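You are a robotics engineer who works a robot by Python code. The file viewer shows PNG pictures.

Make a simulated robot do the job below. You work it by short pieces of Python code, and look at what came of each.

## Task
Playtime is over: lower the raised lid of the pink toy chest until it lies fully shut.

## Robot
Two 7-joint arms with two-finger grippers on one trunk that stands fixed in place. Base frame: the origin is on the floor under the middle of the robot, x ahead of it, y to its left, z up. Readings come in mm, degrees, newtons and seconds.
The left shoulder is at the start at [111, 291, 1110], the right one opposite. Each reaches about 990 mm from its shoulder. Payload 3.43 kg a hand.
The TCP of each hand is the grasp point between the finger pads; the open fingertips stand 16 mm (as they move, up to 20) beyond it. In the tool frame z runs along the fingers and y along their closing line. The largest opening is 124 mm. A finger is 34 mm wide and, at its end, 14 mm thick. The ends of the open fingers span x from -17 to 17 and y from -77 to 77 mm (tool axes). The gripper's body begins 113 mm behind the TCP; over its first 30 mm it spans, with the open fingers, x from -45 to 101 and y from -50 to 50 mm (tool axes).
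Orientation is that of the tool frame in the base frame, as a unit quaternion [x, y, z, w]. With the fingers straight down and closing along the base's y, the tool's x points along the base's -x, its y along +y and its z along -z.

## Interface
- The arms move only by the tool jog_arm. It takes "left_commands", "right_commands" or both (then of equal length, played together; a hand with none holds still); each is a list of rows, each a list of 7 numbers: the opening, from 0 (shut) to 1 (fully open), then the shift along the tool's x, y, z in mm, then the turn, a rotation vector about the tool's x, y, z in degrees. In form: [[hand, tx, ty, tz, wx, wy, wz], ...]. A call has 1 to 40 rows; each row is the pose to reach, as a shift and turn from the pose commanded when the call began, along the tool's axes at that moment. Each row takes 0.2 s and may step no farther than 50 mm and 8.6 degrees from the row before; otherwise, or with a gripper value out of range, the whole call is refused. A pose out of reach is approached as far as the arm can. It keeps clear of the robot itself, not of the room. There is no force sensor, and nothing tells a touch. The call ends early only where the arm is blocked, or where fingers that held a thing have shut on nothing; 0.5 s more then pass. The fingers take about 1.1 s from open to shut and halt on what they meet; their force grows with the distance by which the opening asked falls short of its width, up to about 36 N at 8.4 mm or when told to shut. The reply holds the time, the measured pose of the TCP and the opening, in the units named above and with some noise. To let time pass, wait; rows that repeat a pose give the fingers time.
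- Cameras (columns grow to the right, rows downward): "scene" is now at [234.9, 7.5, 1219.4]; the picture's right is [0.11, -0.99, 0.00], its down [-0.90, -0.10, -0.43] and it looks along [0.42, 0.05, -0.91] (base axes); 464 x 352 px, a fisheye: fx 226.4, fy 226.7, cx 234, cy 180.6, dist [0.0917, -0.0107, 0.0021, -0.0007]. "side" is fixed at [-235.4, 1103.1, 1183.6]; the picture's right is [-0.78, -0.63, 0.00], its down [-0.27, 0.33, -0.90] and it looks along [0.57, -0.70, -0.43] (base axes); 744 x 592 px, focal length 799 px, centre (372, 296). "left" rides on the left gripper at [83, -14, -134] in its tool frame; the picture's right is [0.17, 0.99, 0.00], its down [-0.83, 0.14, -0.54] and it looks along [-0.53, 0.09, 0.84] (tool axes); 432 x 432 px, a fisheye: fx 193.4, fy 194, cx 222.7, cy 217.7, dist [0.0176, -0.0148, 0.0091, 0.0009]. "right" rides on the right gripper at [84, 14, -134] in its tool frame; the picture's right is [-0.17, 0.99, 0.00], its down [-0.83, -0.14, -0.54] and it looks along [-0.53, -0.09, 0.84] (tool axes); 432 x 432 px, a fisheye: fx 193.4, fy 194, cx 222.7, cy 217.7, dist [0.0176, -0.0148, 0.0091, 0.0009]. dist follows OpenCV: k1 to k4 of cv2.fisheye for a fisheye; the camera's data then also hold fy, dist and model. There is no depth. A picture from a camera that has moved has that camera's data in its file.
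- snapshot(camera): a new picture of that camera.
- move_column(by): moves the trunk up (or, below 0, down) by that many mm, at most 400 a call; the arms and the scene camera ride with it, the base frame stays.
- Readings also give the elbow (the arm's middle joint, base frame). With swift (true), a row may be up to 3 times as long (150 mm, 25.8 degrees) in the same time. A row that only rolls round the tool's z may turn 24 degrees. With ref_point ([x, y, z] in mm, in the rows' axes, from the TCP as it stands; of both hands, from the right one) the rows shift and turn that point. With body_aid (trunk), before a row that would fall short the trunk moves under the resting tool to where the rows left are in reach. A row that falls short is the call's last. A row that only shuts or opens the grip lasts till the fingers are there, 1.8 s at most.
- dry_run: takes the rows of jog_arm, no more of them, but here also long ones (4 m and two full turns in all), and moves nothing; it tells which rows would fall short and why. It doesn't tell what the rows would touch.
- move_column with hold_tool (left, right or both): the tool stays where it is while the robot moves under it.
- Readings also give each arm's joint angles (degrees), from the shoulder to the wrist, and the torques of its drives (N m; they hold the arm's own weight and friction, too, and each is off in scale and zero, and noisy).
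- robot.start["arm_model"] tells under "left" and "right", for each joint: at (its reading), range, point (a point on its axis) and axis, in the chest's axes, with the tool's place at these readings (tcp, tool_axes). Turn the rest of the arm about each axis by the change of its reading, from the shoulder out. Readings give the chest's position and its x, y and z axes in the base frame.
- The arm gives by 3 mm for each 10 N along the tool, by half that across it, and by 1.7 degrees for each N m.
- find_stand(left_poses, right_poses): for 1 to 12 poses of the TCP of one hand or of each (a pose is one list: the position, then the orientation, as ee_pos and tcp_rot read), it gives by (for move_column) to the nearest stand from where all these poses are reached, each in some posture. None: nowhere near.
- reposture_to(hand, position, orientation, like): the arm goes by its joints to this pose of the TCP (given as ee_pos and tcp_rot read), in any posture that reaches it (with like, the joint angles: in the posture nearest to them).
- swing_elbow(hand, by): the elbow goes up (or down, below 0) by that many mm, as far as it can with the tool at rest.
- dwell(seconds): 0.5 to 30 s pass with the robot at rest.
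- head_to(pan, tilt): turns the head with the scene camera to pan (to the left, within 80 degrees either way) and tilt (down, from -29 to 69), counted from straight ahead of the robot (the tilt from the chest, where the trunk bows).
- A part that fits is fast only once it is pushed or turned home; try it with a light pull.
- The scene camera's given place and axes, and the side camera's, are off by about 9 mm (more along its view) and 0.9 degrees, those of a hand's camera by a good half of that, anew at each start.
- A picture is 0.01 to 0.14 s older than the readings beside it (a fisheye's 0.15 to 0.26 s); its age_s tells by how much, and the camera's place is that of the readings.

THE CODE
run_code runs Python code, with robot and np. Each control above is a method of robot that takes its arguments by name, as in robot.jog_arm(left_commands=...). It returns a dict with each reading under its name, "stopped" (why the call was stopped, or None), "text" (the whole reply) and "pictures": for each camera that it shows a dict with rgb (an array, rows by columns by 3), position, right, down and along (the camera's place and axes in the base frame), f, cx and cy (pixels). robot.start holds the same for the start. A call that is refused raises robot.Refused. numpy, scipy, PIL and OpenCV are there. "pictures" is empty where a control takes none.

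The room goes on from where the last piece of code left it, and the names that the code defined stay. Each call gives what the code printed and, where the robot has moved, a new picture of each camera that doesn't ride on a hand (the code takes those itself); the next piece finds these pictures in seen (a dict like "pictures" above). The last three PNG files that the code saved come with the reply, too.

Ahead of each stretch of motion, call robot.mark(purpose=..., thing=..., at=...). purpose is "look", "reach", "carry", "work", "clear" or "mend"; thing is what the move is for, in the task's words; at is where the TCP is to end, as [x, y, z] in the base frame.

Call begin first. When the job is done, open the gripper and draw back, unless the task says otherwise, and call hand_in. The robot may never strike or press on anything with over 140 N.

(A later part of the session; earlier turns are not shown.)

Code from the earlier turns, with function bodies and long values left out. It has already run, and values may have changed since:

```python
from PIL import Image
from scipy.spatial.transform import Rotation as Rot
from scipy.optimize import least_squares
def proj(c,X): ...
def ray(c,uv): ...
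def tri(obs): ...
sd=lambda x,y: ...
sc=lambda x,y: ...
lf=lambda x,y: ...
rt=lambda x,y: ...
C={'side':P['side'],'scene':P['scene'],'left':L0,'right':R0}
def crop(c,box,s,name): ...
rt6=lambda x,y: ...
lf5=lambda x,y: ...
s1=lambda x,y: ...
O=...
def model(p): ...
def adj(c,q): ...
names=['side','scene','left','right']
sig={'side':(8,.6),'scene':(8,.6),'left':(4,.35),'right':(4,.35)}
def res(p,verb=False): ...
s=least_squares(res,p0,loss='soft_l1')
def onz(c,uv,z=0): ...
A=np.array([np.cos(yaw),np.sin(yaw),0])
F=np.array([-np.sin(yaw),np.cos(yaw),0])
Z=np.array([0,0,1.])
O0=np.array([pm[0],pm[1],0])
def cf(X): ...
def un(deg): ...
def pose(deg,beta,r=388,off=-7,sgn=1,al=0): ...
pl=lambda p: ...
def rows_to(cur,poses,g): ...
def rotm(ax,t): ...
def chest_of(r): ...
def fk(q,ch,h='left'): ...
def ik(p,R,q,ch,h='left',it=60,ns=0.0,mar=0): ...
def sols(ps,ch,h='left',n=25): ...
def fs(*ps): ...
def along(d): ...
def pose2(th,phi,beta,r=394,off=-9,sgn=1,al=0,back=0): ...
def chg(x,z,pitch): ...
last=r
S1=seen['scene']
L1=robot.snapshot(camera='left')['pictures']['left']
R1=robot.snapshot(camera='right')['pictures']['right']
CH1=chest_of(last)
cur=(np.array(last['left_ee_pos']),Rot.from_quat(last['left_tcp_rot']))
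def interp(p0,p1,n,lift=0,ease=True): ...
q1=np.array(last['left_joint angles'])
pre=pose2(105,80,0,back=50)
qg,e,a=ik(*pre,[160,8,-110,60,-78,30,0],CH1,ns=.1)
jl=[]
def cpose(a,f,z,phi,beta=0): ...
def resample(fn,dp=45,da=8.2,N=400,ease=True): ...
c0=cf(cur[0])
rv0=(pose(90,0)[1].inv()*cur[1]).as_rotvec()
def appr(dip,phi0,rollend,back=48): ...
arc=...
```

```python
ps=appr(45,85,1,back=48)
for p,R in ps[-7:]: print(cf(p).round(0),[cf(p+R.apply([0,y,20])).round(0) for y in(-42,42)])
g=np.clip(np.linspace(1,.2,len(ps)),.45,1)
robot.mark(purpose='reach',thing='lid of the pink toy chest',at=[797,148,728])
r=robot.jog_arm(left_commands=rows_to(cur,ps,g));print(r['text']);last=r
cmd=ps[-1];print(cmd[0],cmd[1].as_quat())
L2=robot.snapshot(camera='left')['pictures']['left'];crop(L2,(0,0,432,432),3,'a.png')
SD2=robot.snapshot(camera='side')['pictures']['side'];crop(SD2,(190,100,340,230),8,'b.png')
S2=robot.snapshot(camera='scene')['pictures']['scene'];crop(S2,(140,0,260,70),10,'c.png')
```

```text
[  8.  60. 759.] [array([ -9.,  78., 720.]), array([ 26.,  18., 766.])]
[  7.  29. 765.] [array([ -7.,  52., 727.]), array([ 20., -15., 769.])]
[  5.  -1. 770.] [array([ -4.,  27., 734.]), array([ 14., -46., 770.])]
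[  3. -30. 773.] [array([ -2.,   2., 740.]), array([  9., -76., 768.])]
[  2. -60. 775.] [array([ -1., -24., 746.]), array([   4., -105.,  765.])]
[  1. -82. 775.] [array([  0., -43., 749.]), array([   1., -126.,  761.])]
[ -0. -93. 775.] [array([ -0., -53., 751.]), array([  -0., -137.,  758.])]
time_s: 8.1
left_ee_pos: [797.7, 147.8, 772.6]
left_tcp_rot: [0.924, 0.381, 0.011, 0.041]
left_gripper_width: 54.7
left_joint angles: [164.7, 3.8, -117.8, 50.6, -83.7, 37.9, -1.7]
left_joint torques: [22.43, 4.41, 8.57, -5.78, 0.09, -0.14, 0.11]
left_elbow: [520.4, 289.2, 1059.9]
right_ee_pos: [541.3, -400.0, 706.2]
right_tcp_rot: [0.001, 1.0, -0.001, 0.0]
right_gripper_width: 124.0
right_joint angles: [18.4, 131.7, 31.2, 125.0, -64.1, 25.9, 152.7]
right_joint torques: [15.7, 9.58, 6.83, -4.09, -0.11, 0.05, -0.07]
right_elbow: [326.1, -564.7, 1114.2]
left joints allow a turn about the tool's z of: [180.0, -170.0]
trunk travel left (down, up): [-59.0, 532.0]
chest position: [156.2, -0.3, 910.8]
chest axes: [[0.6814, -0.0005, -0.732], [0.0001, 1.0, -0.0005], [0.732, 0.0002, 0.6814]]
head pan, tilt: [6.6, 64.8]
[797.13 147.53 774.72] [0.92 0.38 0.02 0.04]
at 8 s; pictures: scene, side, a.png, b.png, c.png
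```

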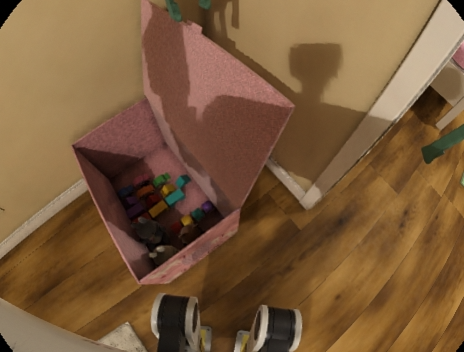

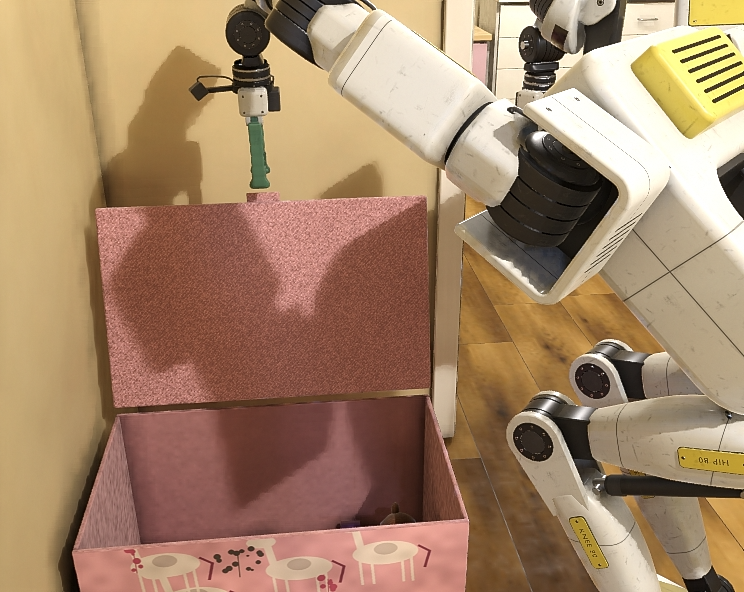

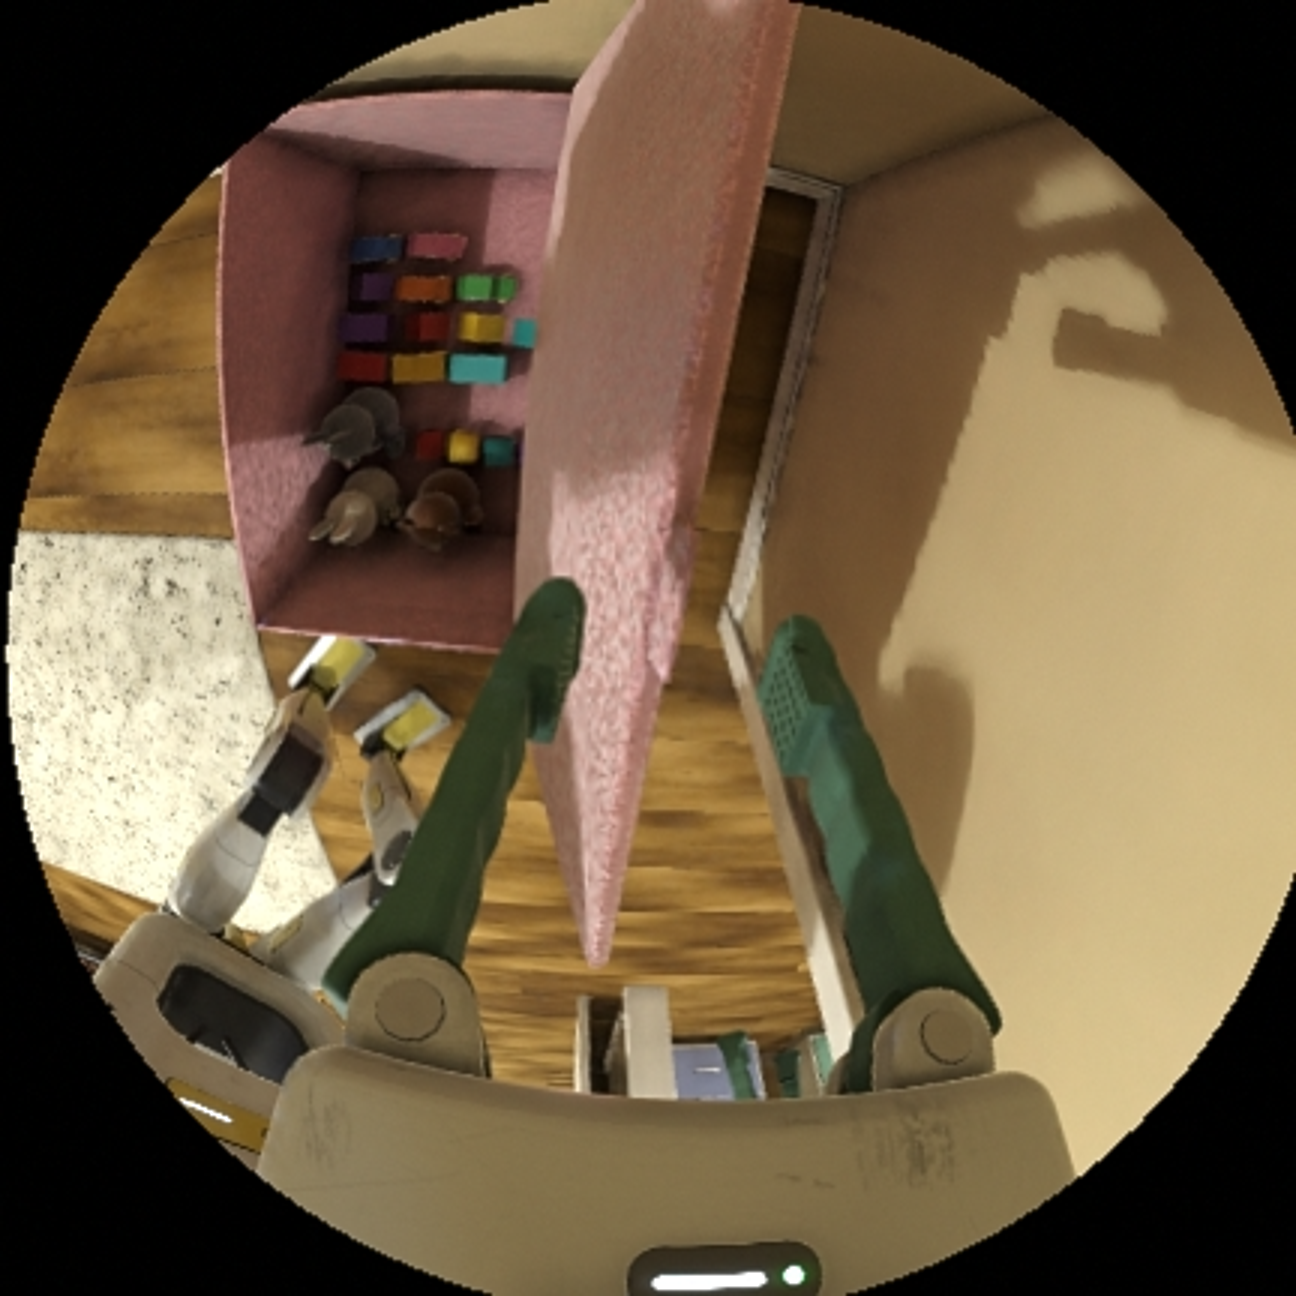

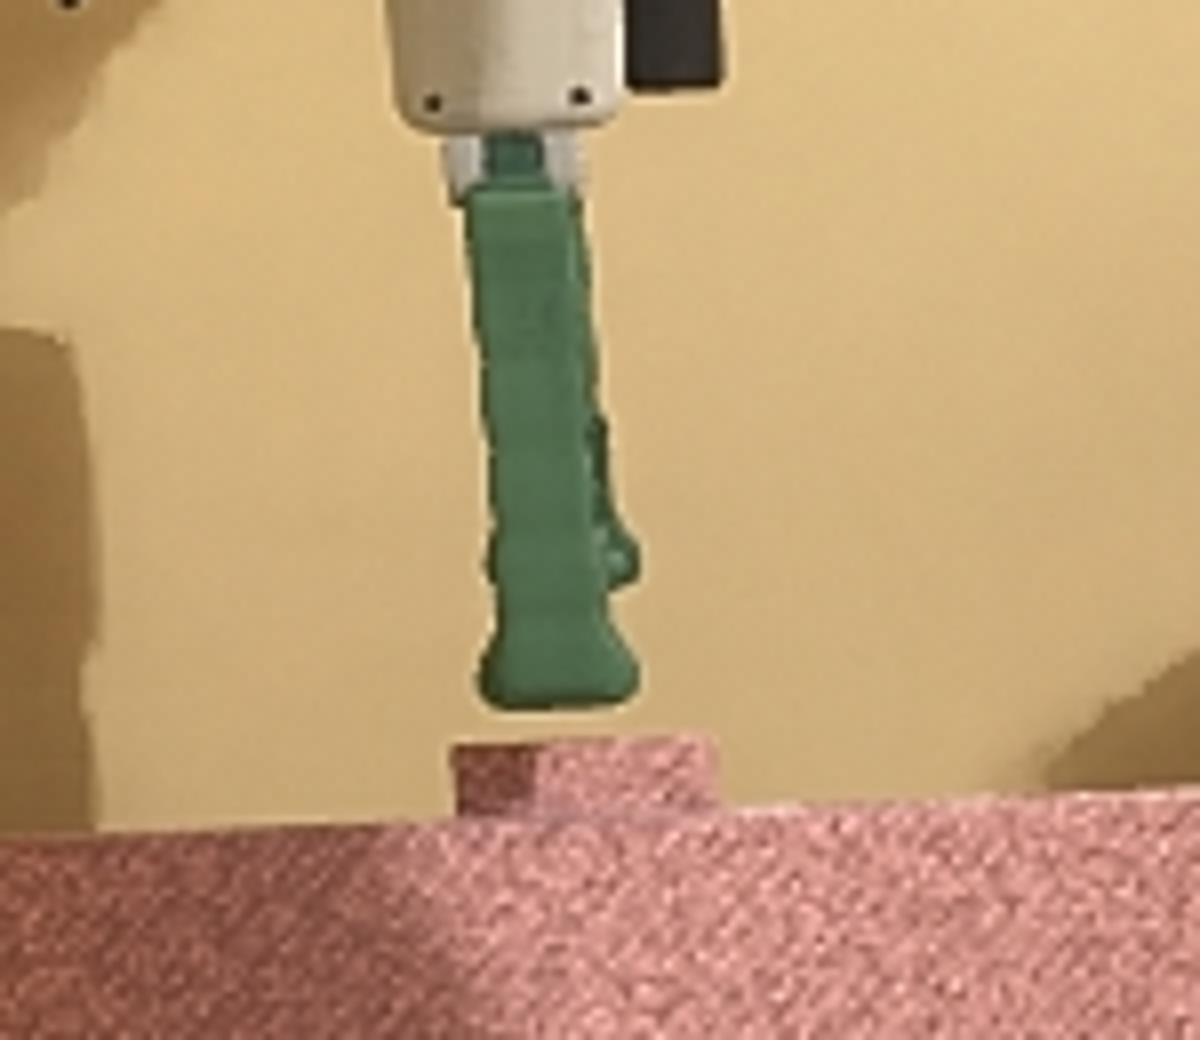

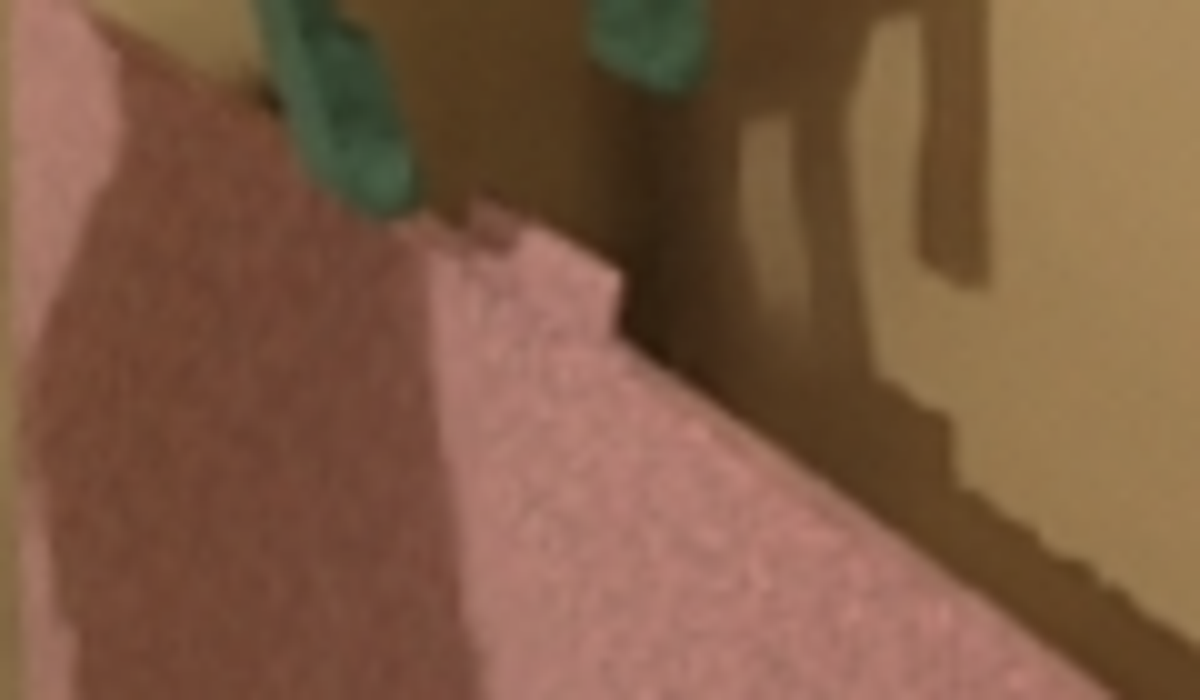

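```python
def avg(cam,n=4):
    ps_=[robot.snapshot(camera=cam)['pictures'][cam] for i in range(n)]
    c=dict(ps_[-1]);c['rgb']=np.mean([p['rgb'] for p in ps_],0).astype(np.uint8)
    for k in('position','right','down','along'):c[k]=np.mean([p[k] for p in ps_],0)
    return c
crop(L2,(180,145,270,255),12,'a.png')
crop(L2,(60,10,290,340),4,'b.png')
crop(R1,(340,90,432,190),12,'c.png')
```

```text
at 8 s; pictures: a.png, b.png, c.png
```

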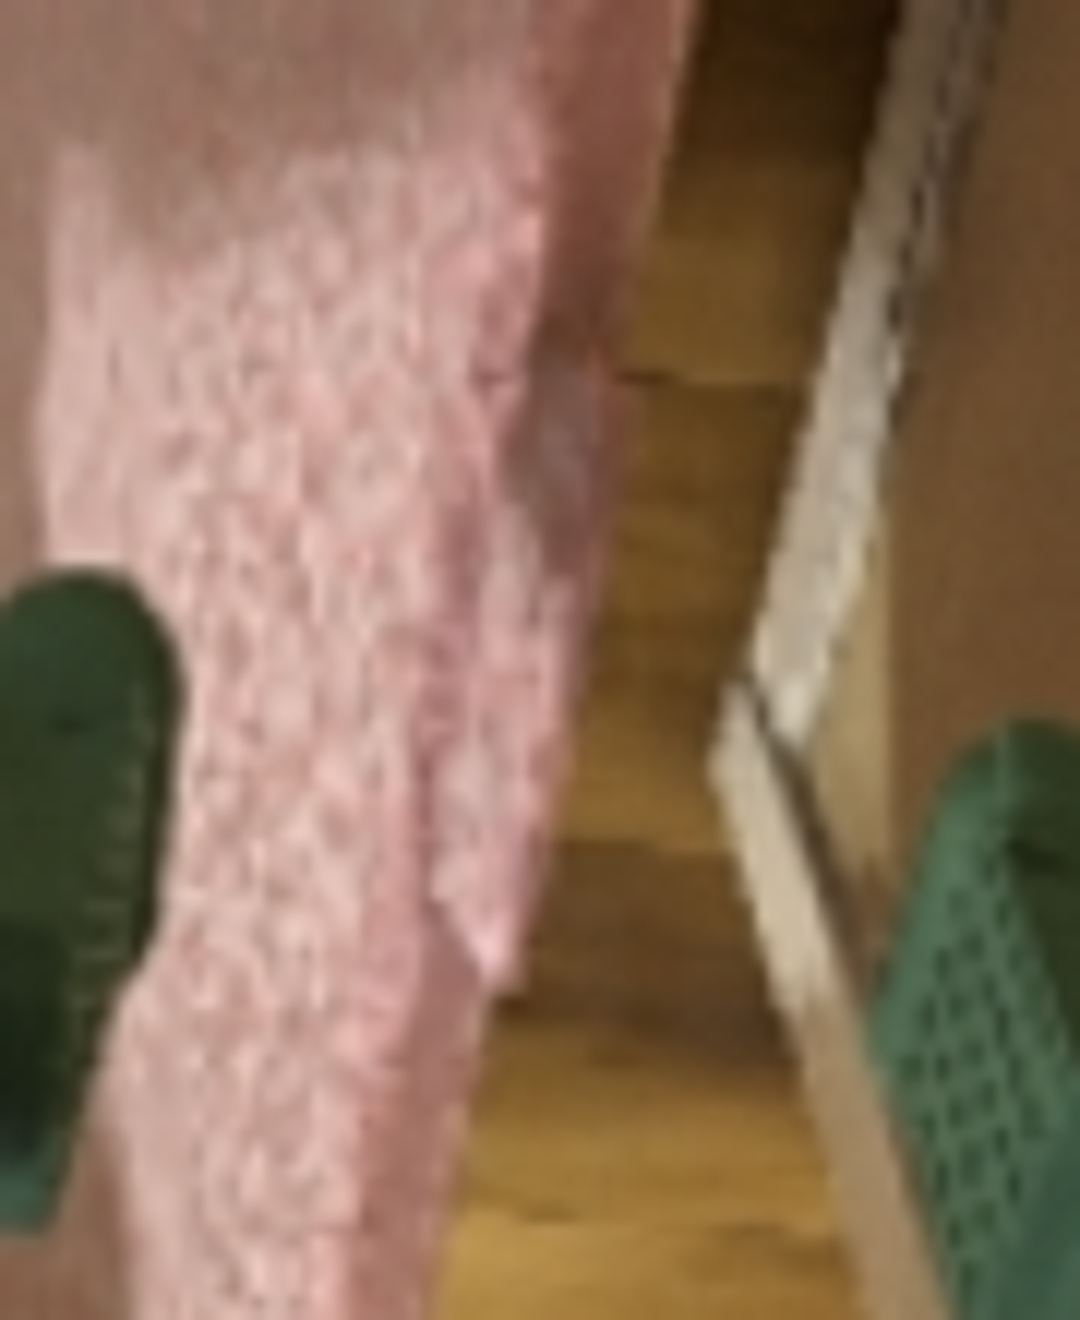

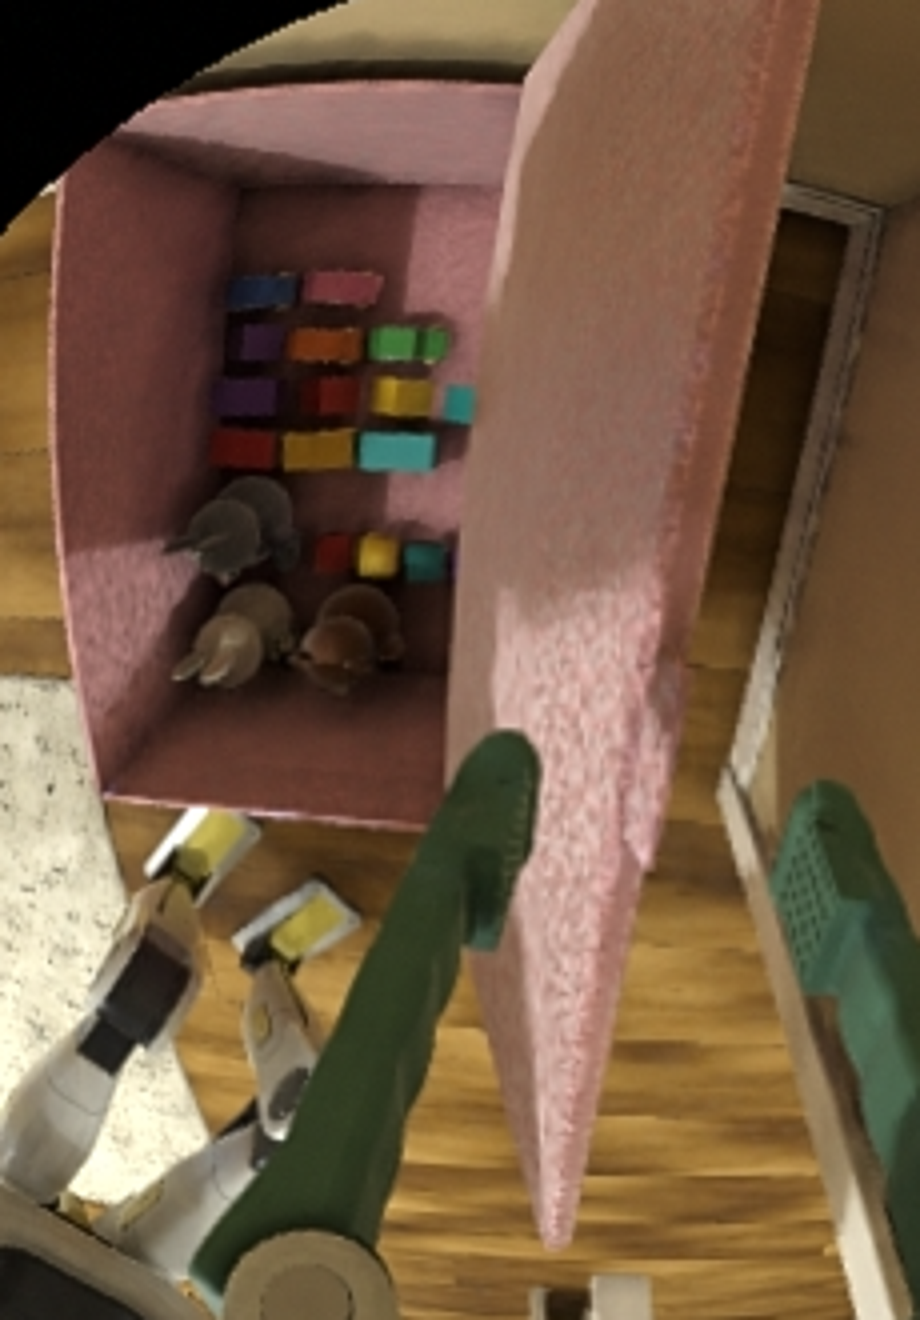

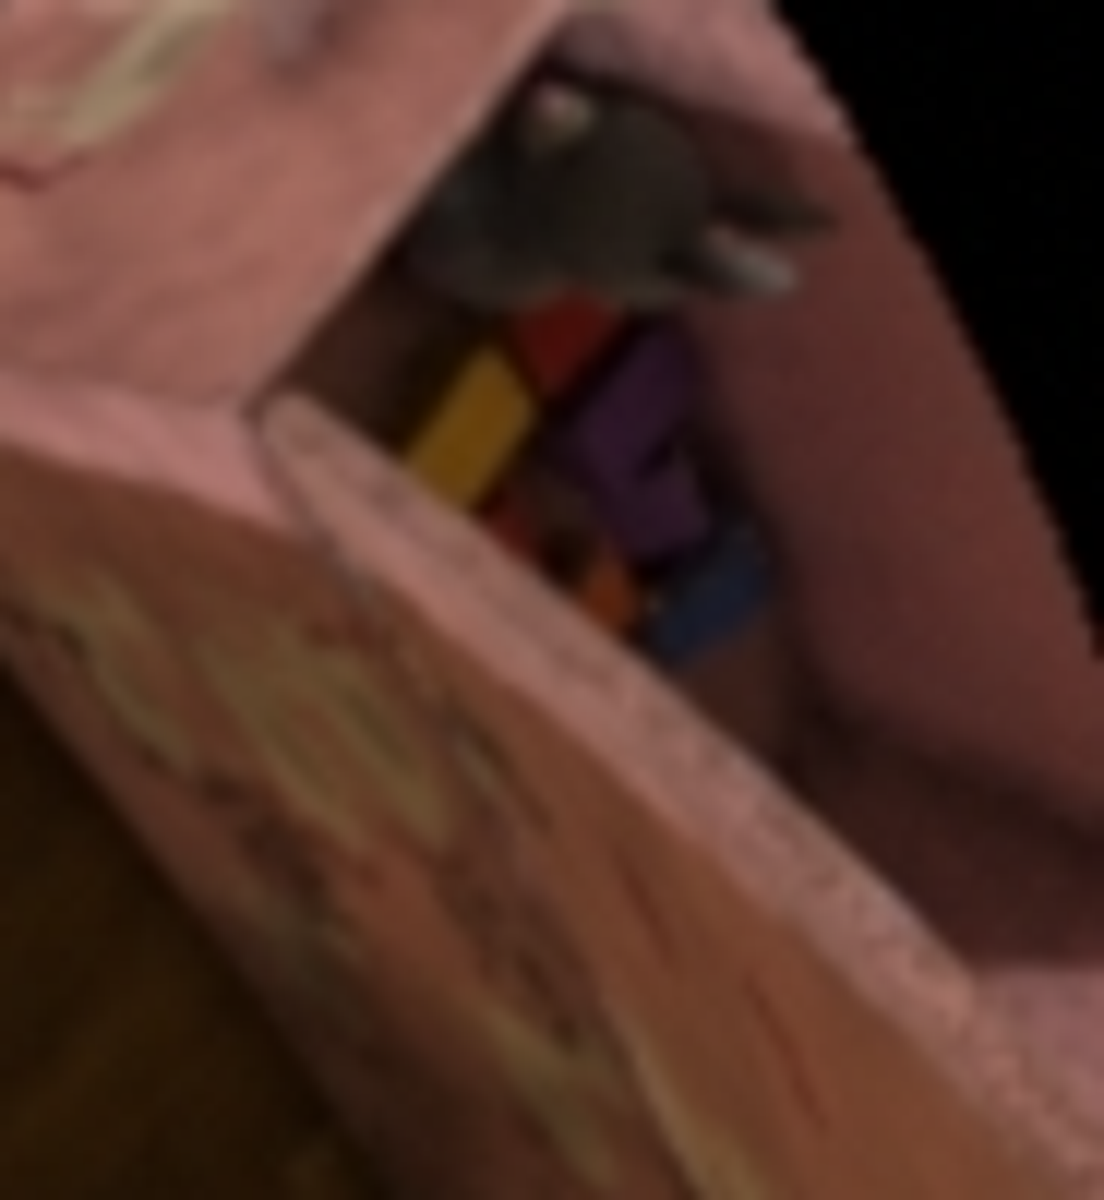

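```python
def mk(name,x0,y0,s): return lambda x,y:(name,(x0+x/s-.5,y0+y/s-.5))
C.update({'left1':L1,'left2':L2,'scene1':S1,'right1':R1})
l1=mk('left1',0,0,3);sc1=mk('scene1',60,0,4);l2=mk('left2',60,10,4);l2z=mk('left2',180,145,12);r1z=mk('right1',340,90,12);r1=mk('right1',232,60,4);sdz=mk('side',190,100,8)
O2={k:list(v) for k,v in O.items()}
add={'rim_front_near':[l1(362,234),sc1(314,1137),l2(102,799)],'rim_front_far':[l1(725,676),sc1(48,582)],
'rim_back_near':[l1(186,478),sc1(720,838),r1z(243,410)],'rim_back_far':[l1(500,800),sc1(343,392)],
'lid_bot_near':[l1(177,483),r1z(308,390)],'lid_bot_far':[l1(498,812),sc1(336,378)],
'tab_far':[l1(158,953),sc1(511,73),l2z(608,400)],'tab_near':[l1(109,914),sc1(568,108),l2z(505,990)],
'bot_front_near':[l1(472,258),sc1(432,1135)],'bot_front_far':[l1(710,558)],'bot_back_near':[sc1(712,922),r1(328,222)],
'lid_top_near':[sc1(934,422),l2(543,1246)],'lid_topo_near':[l2(570,1248)],'lid_boto_near':[r1z(260,425)],'root_near':[l2z(445,897)]}
for k,v in add.items():O2.setdefault(k,[]).extend(v)
LN=[('lid_topo_near','lid_topo_far',[l2(818,0),l2z(700,0),l2z(428,1320)]),
('lid_top_near','lid_top_far',[l2z(325,1320),l2z(500,0),l2(750,0)]),
('rim_front_near','rim_front_far',[l2(50,340),l2(72,680)]),('rim_back_far','rim_front_far',[l2(400,82)]),('rim_back_near','rim_front_near',[l2(400,829)]),
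('lid_bot_near','lid_bot_far',[l2(470,440),l2(446,700),l2(520,100)])]
tipobs=[(np.array(last['left_ee_pos'])+Rot.from_quat(last['left_tcp_rot']).apply([0,-36,19.5]),sdz(560,708))]
def model2(p):
    M=model(p);yaw=p[2];ang=p[6];f=np.array([-np.sin(yaw),np.cos(yaw),0]);n=-np.sin(ang)*f+np.cos(ang)*Z;u=np.cos(ang)*f+np.sin(ang)*Z
    for nm in('near','far'):
        M['lid_topo_'+nm]=M['lid_top_'+nm]+p[38]*n;M['lid_boto_'+nm]=M['lid_bot_'+nm]+p[38]*n;M['root_'+nm]=M['tab_'+nm]-p[12]*u
    return M
def adjc(c,q):
    B=np.stack([c['right'],c['down'],c['along']],1);return adj(c,np.r_[B@q[:3],B@q[3:]])
def cq(p,n):
    i=names.index(n.rstrip('0123456789'));return p[14+6*i:20+6*i]
def res2(p,verb=False):
    M=model2(p);r=[];CC={n:adjc(C[n],cq(p,n)) for n in C}
    for k,o in O2.items():
        for n,uv in o:
            e=proj(CC[n],M[k])[0]-uv
            if verb and np.abs(e).max()>1:print(k,n,e.round(1))
            r+=list(e/.7)
    for a,b,o in LN:
        for n,uv in o:
            c=CC[n];nn=np.cross(M[a]-c['position'],M[b]-c['position']);e=ray(c,uv)@nn/np.linalg.norm(nn)*c['f']
            if verb:print(a,b,round(e,1))
            r.append(e/.7)
    for X_,(n,uv) in tipobs:
        e=proj(CC[n],X_)[0]-uv;r+=list(e)
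        if verb:print('tip',e)
    for i,n in enumerate(names):
        q=p[14+6*i:20+6*i];r+=list(q[:3]/sig[n][0])+list(q[3:]/sig[n][1])
    return np.array(r)
s2=least_squares(res2,np.r_[s.x[:14],np.zeros(24),12],loss='soft_l1');res2(s2.x,True)
print(s2.x[:14],s2.x[38],np.degrees(s2.x[[2,6]]));print(s2.x[14:38].reshape(4,6))
print(np.sqrt(np.diag(np.linalg.inv(s2.jac.T@s2.jac)))[:14])
M=model2(s2.x)
for k,v in M.items():print(k,cf(v).round(1))
```

```text
lid_top_near scene [-1.6 -0.8]
lid_top_near right [0.6 1. ]
lid_top_near scene1 [-2.7  0.2]
lid_top_near left2 [-0.1  1.5]
rim_front_far scene1 [-1.3  0.2]
rim_back_near right [ 1.  -0.1]
rim_back_near right1 [-1.  -0.4]
rim_back_far scene [1.2 0. ]
rim_back_far scene1 [ 1.8 -0.9]
lid_bot_far left1 [ 1.5 -0.9]
lid_bot_near left [-1.   0.1]
lid_bot_near left1 [-1.1 -1.9]
bot_back_near scene1 [-0.8  1.8]
bot_back_near right1 [-0.3 -1.1]
bot_front_near left1 [ 1.  -0.4]
bot_front_near scene1 [ 1.3 -0.2]
root_near left2 [-0.7 -1.1]
lid_topo_near lid_topo_far -0.1
lid_topo_near lid_topo_far 0.5
lid_topo_near lid_topo_far -0.2
lid_top_near lid_top_far 1.7
lid_top_near lid_top_far -1.4
lid_top_near lid_top_far -1.0
rim_front_near rim_front_far -0.3
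rim_front_near rim_front_far -0.9
rim_back_far rim_front_far 0.8
rim_back_near rim_front_near 0.4
lid_bot_near lid_bot_far 0.4
lid_bot_near lid_bot_far -0.6
lid_bot_near lid_bot_far 0.0
tip [ 0.03 -0.74]
[730.76 209.2    0.78 593.6  362.04 335.27   1.84 596.17 367.82   8.85  22.    58.98  17.8    6.72] 15.3723264979412 [ 44.73 105.22]
[[-5.57  4.73  8.05 -0.02 -0.04  0.36]
 [ 6.04 -0.67 18.91 -0.73  0.79  0.  ]
 [ 2.31 -6.96  0.84  0.03 -0.47 -0.11]
 [-5.99  2.64 -1.91  0.2   0.02 -0.19]]
[1.47 1.42 0.   2.58 1.94 2.62 0.   2.73 1.9  1.74 1.6  1.05 1.   1.2 ]
rim_front_far [293.4 359.2 335.3]
rim_back_far [293.1  -2.8 335.3]
bot_front_far [293.4 359.2   0. ]
bot_back_far [293.1  -2.8   0. ]
lid_bot_far [294.4   6.  357.3]
lid_top_far [294.3 -90.5 712.2]
tab_far [  25.7 -101.4  727.6]
rim_front_near [-300.2  359.7  335.3]
rim_back_near [-300.5   -2.3  335.3]
bot_front_near [-300.2  359.7    0. ]
bot_back_near [-300.5   -2.3    0. ]
lid_bot_near [-301.7    6.5  357.3]
lid_top_near [-301.8  -90.   712.2]
tab_near [ -33.2 -101.4  727.6]
lid_topo_near [-301.8 -104.8  708.2]
lid_boto_near [-301.8   -8.3  353.2]
root_near [-33.2 -96.7 710.4]
lid_topo_far [ 294.3 -105.4  708.2]
lid_boto_far [294.4  -8.8 353.2]
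root_far [ 25.7 -96.8 710.4]
at 8 s; pictures: none, as the robot has not moved
```

```python
Hn=O0-6.5*F+350*Z-3.7*A
def gp(th,phi,rg=382,zt=11.5,off=-7.5,back=0,beta=0):
    u,n=un(th);R=pose(phi,beta)[1]
    return Hn+rg*u+off*n-R.apply([0,0,zt+back]),R
for phi0 in(85,88,90,93,96):
    ps=interp(cmd,gp(105.2,phi0),3)+[gp(d,min(d,phi0)) for d in np.arange(100,-1,-5)]+[gp(0,0,back=50)]
    print(phi0,robot.dry_run(left_commands=rows_to(cmd,ps,.3))['text'][:200])
```

```text
85 every row is in reach
88 every row is in reach
90 left hand would fall short: row 3 (row 3: the arm would meet the robot's body; short by 5.0 mm and 1.0 degrees; another posture of the arm reaches the last pose; with body_aid the robot looks for a pl
93 left hand would fall short: row 2, 3 (row 2: the arm would meet the robot's body; short by 9.0 mm and 2.0 degrees; another posture of the arm reaches the last pose; with body_aid the robot looks for a
96 left hand would fall short: row 2, 3, 4 (row 2: the arm would meet the robot's body; short by 16.0 mm and 4.0 degrees; another posture of the arm reaches the last pose; with body_aid the robot looks f
at 8 s; pictures: scene, side
```

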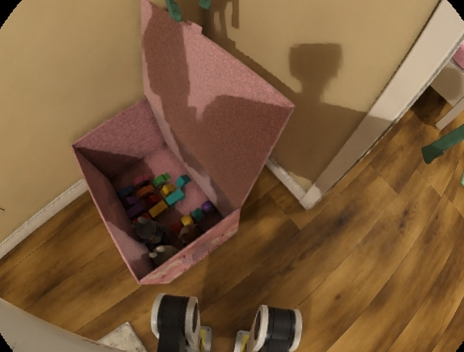

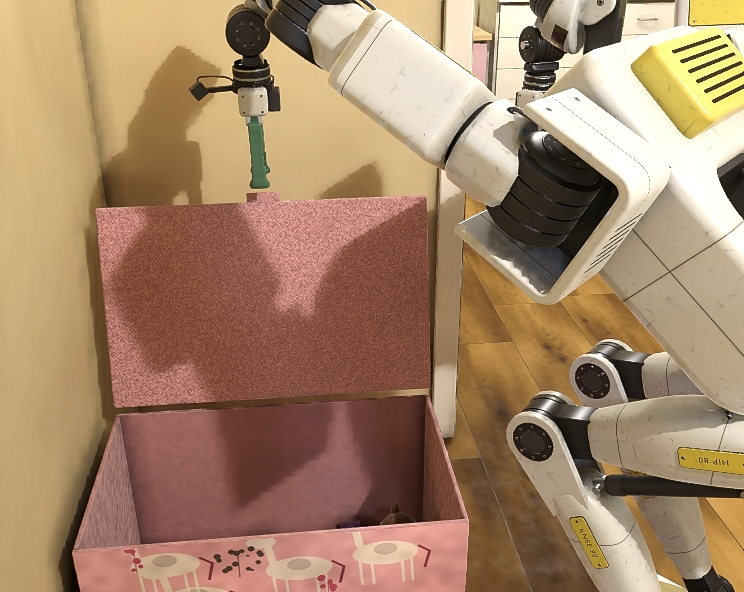

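```python
PH=86
def meas(r): return np.array(r['left_ee_pos']),Rot.from_quat(r['left_tcp_rot'])
def polar(p):
    d=p-Hn;return round(float(np.hypot(d@F,d@Z)),1),round(float(np.degrees(np.arctan2(d@Z,d@F))),1)
def go(ps,g):
    global cmd,last
    r=robot.jog_arm(left_commands=rows_to(cmd,ps,g));last=r;cmd=ps[-1];m=meas(r)
    print('stopped',r['stopped'],'t',r['time_s'],'width',r['left_gripper_width']);print('cmd',cf(cmd[0]),polar(cmd[0]),'meas',cf(m[0]),polar(m[0]),'rot err',(cmd[1].inv()*m[1]).as_rotvec(degrees=True))
    print(r['left_joint angles'],r['left_joint torques'],r['chest position'])
    extra=[k for k in r if k not in robot.start];print({k:r[k] for k in extra})
    return r
def look(half=45):
    out={}
    p=meas(last)[0];ims=[]
    for n in('left','side','scene'):
        c=robot.snapshot(camera=n)['pictures'][n];out[n]=c
        u,v=proj(adjc(c,cq(s2.x,n)),p)[0].round().astype(int)
        box=(u-half,v-half,u+half,v+half);print(n,'crop',box)
        ims.append(np.array(Image.fromarray(c['rgb']).crop(box).resize((630,630),Image.BICUBIC)))
    Image.fromarray(np.hstack(ims)).save('b.png');crop(out['left'],(0,0,432,432),3,'a.png')
    return out
robot.mark(purpose='reach',thing='lid of the pink toy chest',at=[float(v) for v in gp(105.2,PH)[0]])
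go(interp(cmd,gp(105.2,PH),3),[.3,.2,.2])
V3=look()
```

```text
stopped None t 9.2 width 24.8
cmd [ -3.7  -98.62 732.07] (393.0, 103.6) meas [ -3.97 -99.76 728.3 ] (389.6, 103.8) rot err [ 0.02 -0.28  0.06]
[163.5, 3.8, -122.6, 56.1, -75.2, 38.5, 5.8] [22.83, 5.2, 9.31, -6.54, 0.13, -0.13, 0.04] [156.4, -0.8, 910.3]
{"left joints allow a turn about the tool's z of": [190.0, -170.0]}
left crop (np.int64(177), np.int64(179), np.int64(267), np.int64(269))
side crop (np.int64(218), np.int64(147), np.int64(308), np.int64(237))
scene crop (np.int64(149), np.int64(-23), np.int64(239), np.int64(67))
at 9 s; pictures: scene, side, b.png, a.png
```

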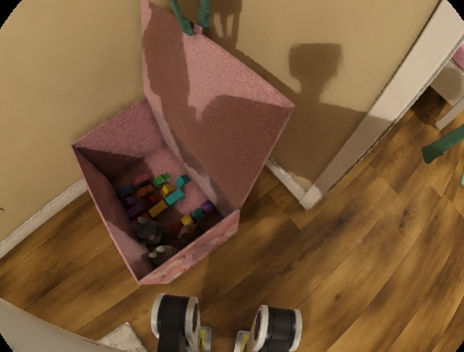

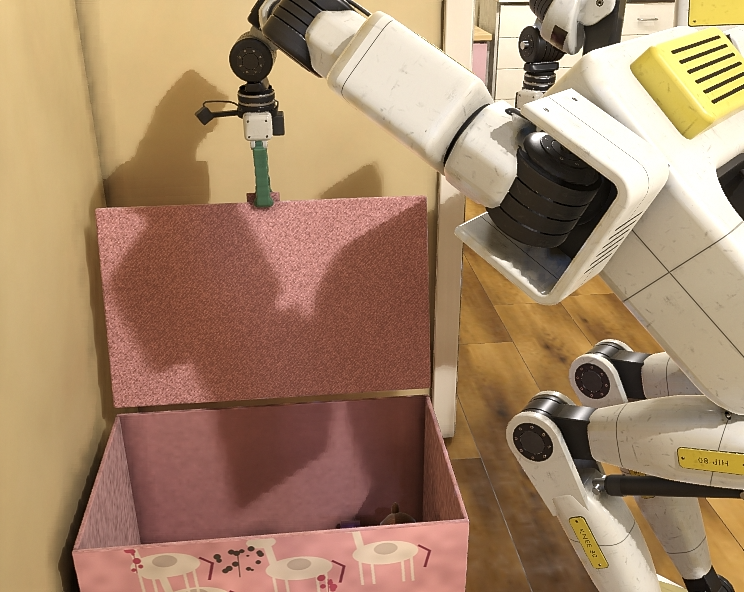

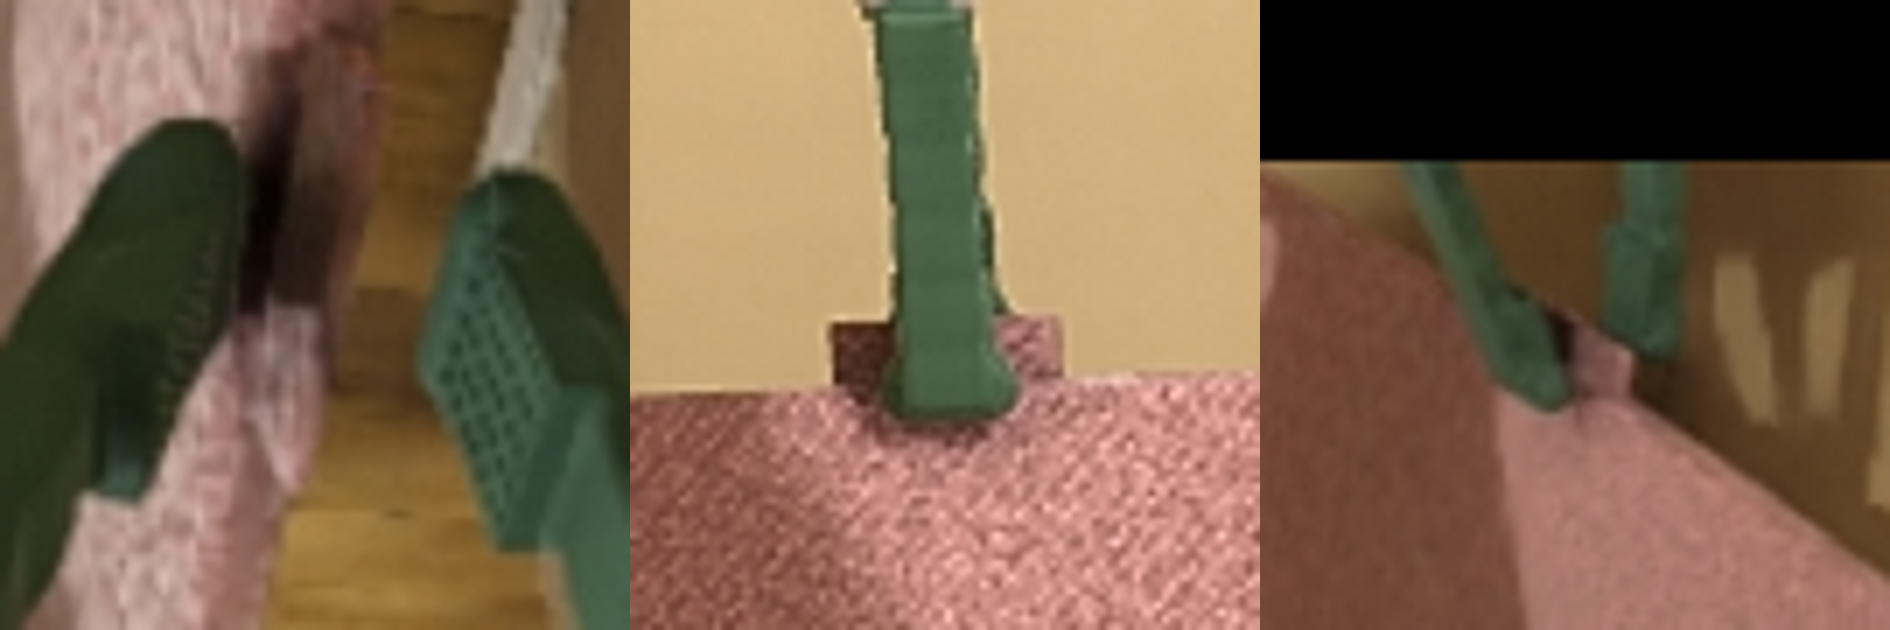

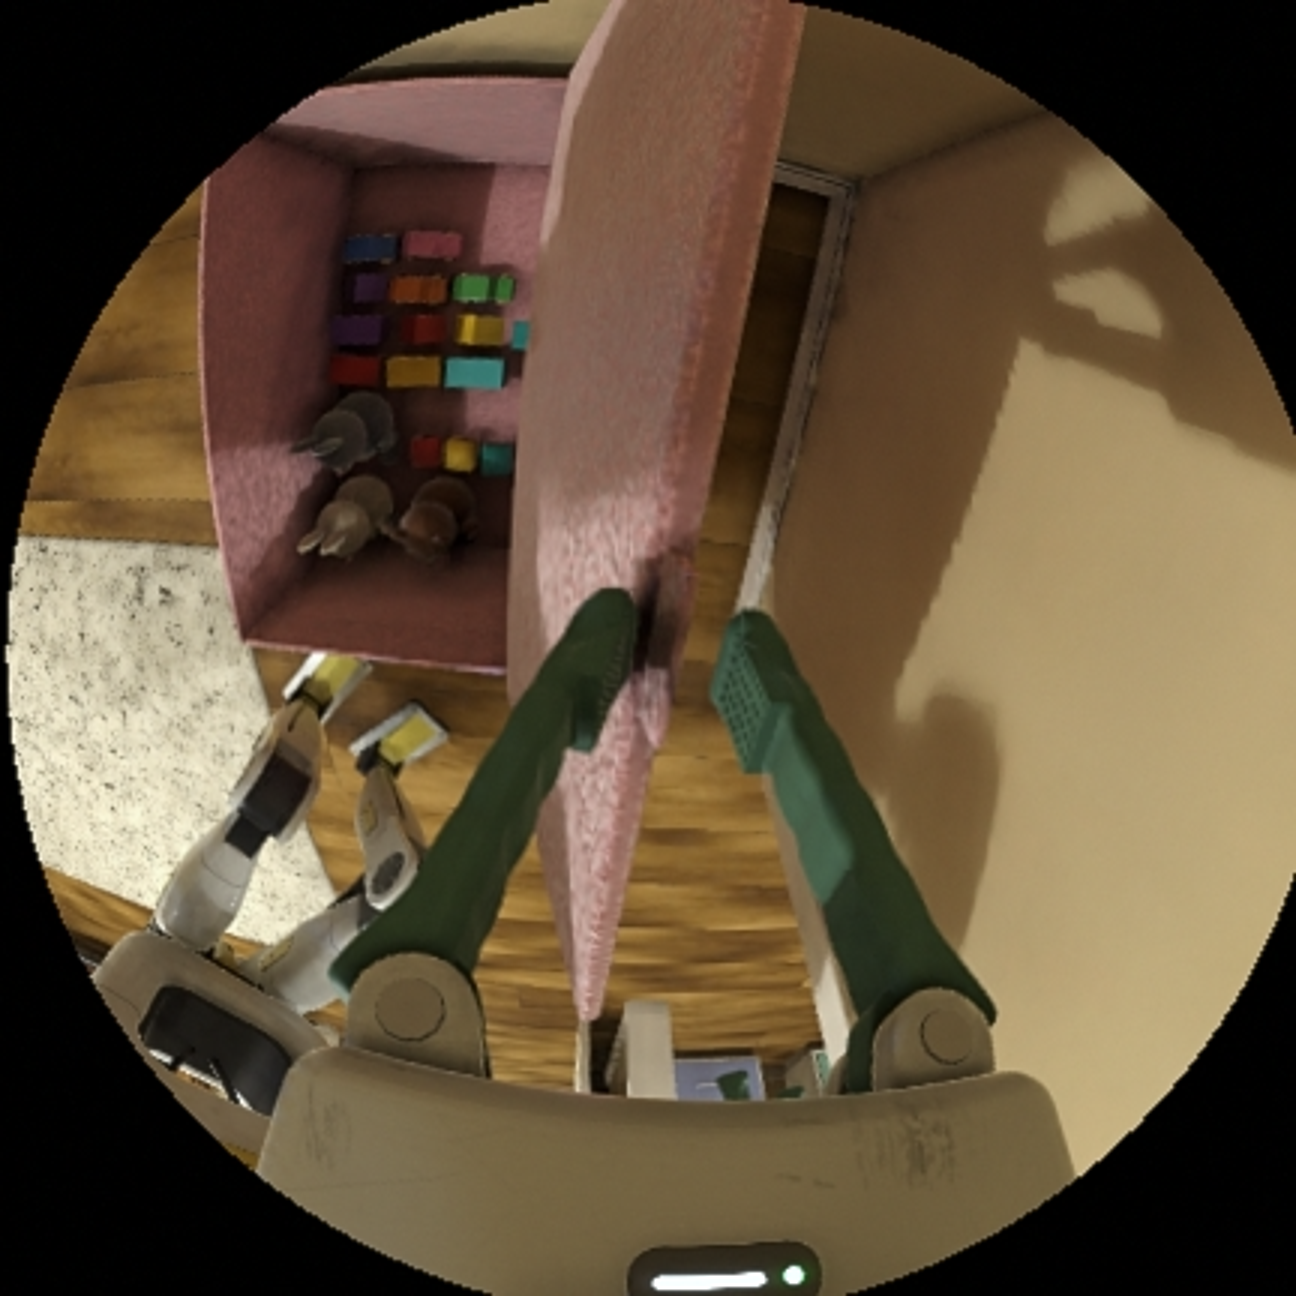

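```python
cmd=(cmd[0]+np.array([0,0,-3.4])-0.9*F,cmd[1])
tgt=gp(105.1,PH,rg=382.5)
go([tgt,tgt],[.15,0])
V4=look()
```

```text
stopped None t 10.0 width 4.9
cmd [ -3.7  -98.1  732.72] (393.5, 103.5) meas [ -4.63 -95.73 734.1 ] (394.3, 103.1) rot err [ 0.23 -0.19 -0.04]
[164.0, 4.0, -122.6, 56.4, -75.8, 38.8, 5.7] [23.15, 3.54, 10.11, -8.37, 1.3, -0.34, -0.01] [156.3, -0.6, 910.3]
{"left joints allow a turn about the tool's z of": [180.0, -170.0]}
left crop (np.int64(175), np.int64(181), np.int64(265), np.int64(271))
side crop (np.int64(218), np.int64(145), np.int64(308), np.int64(235))
scene crop (np.int64(147), np.int64(-25), np.int64(237), np.int64(65))
at 10 s; pictures: scene, side, b.png, a.png
```

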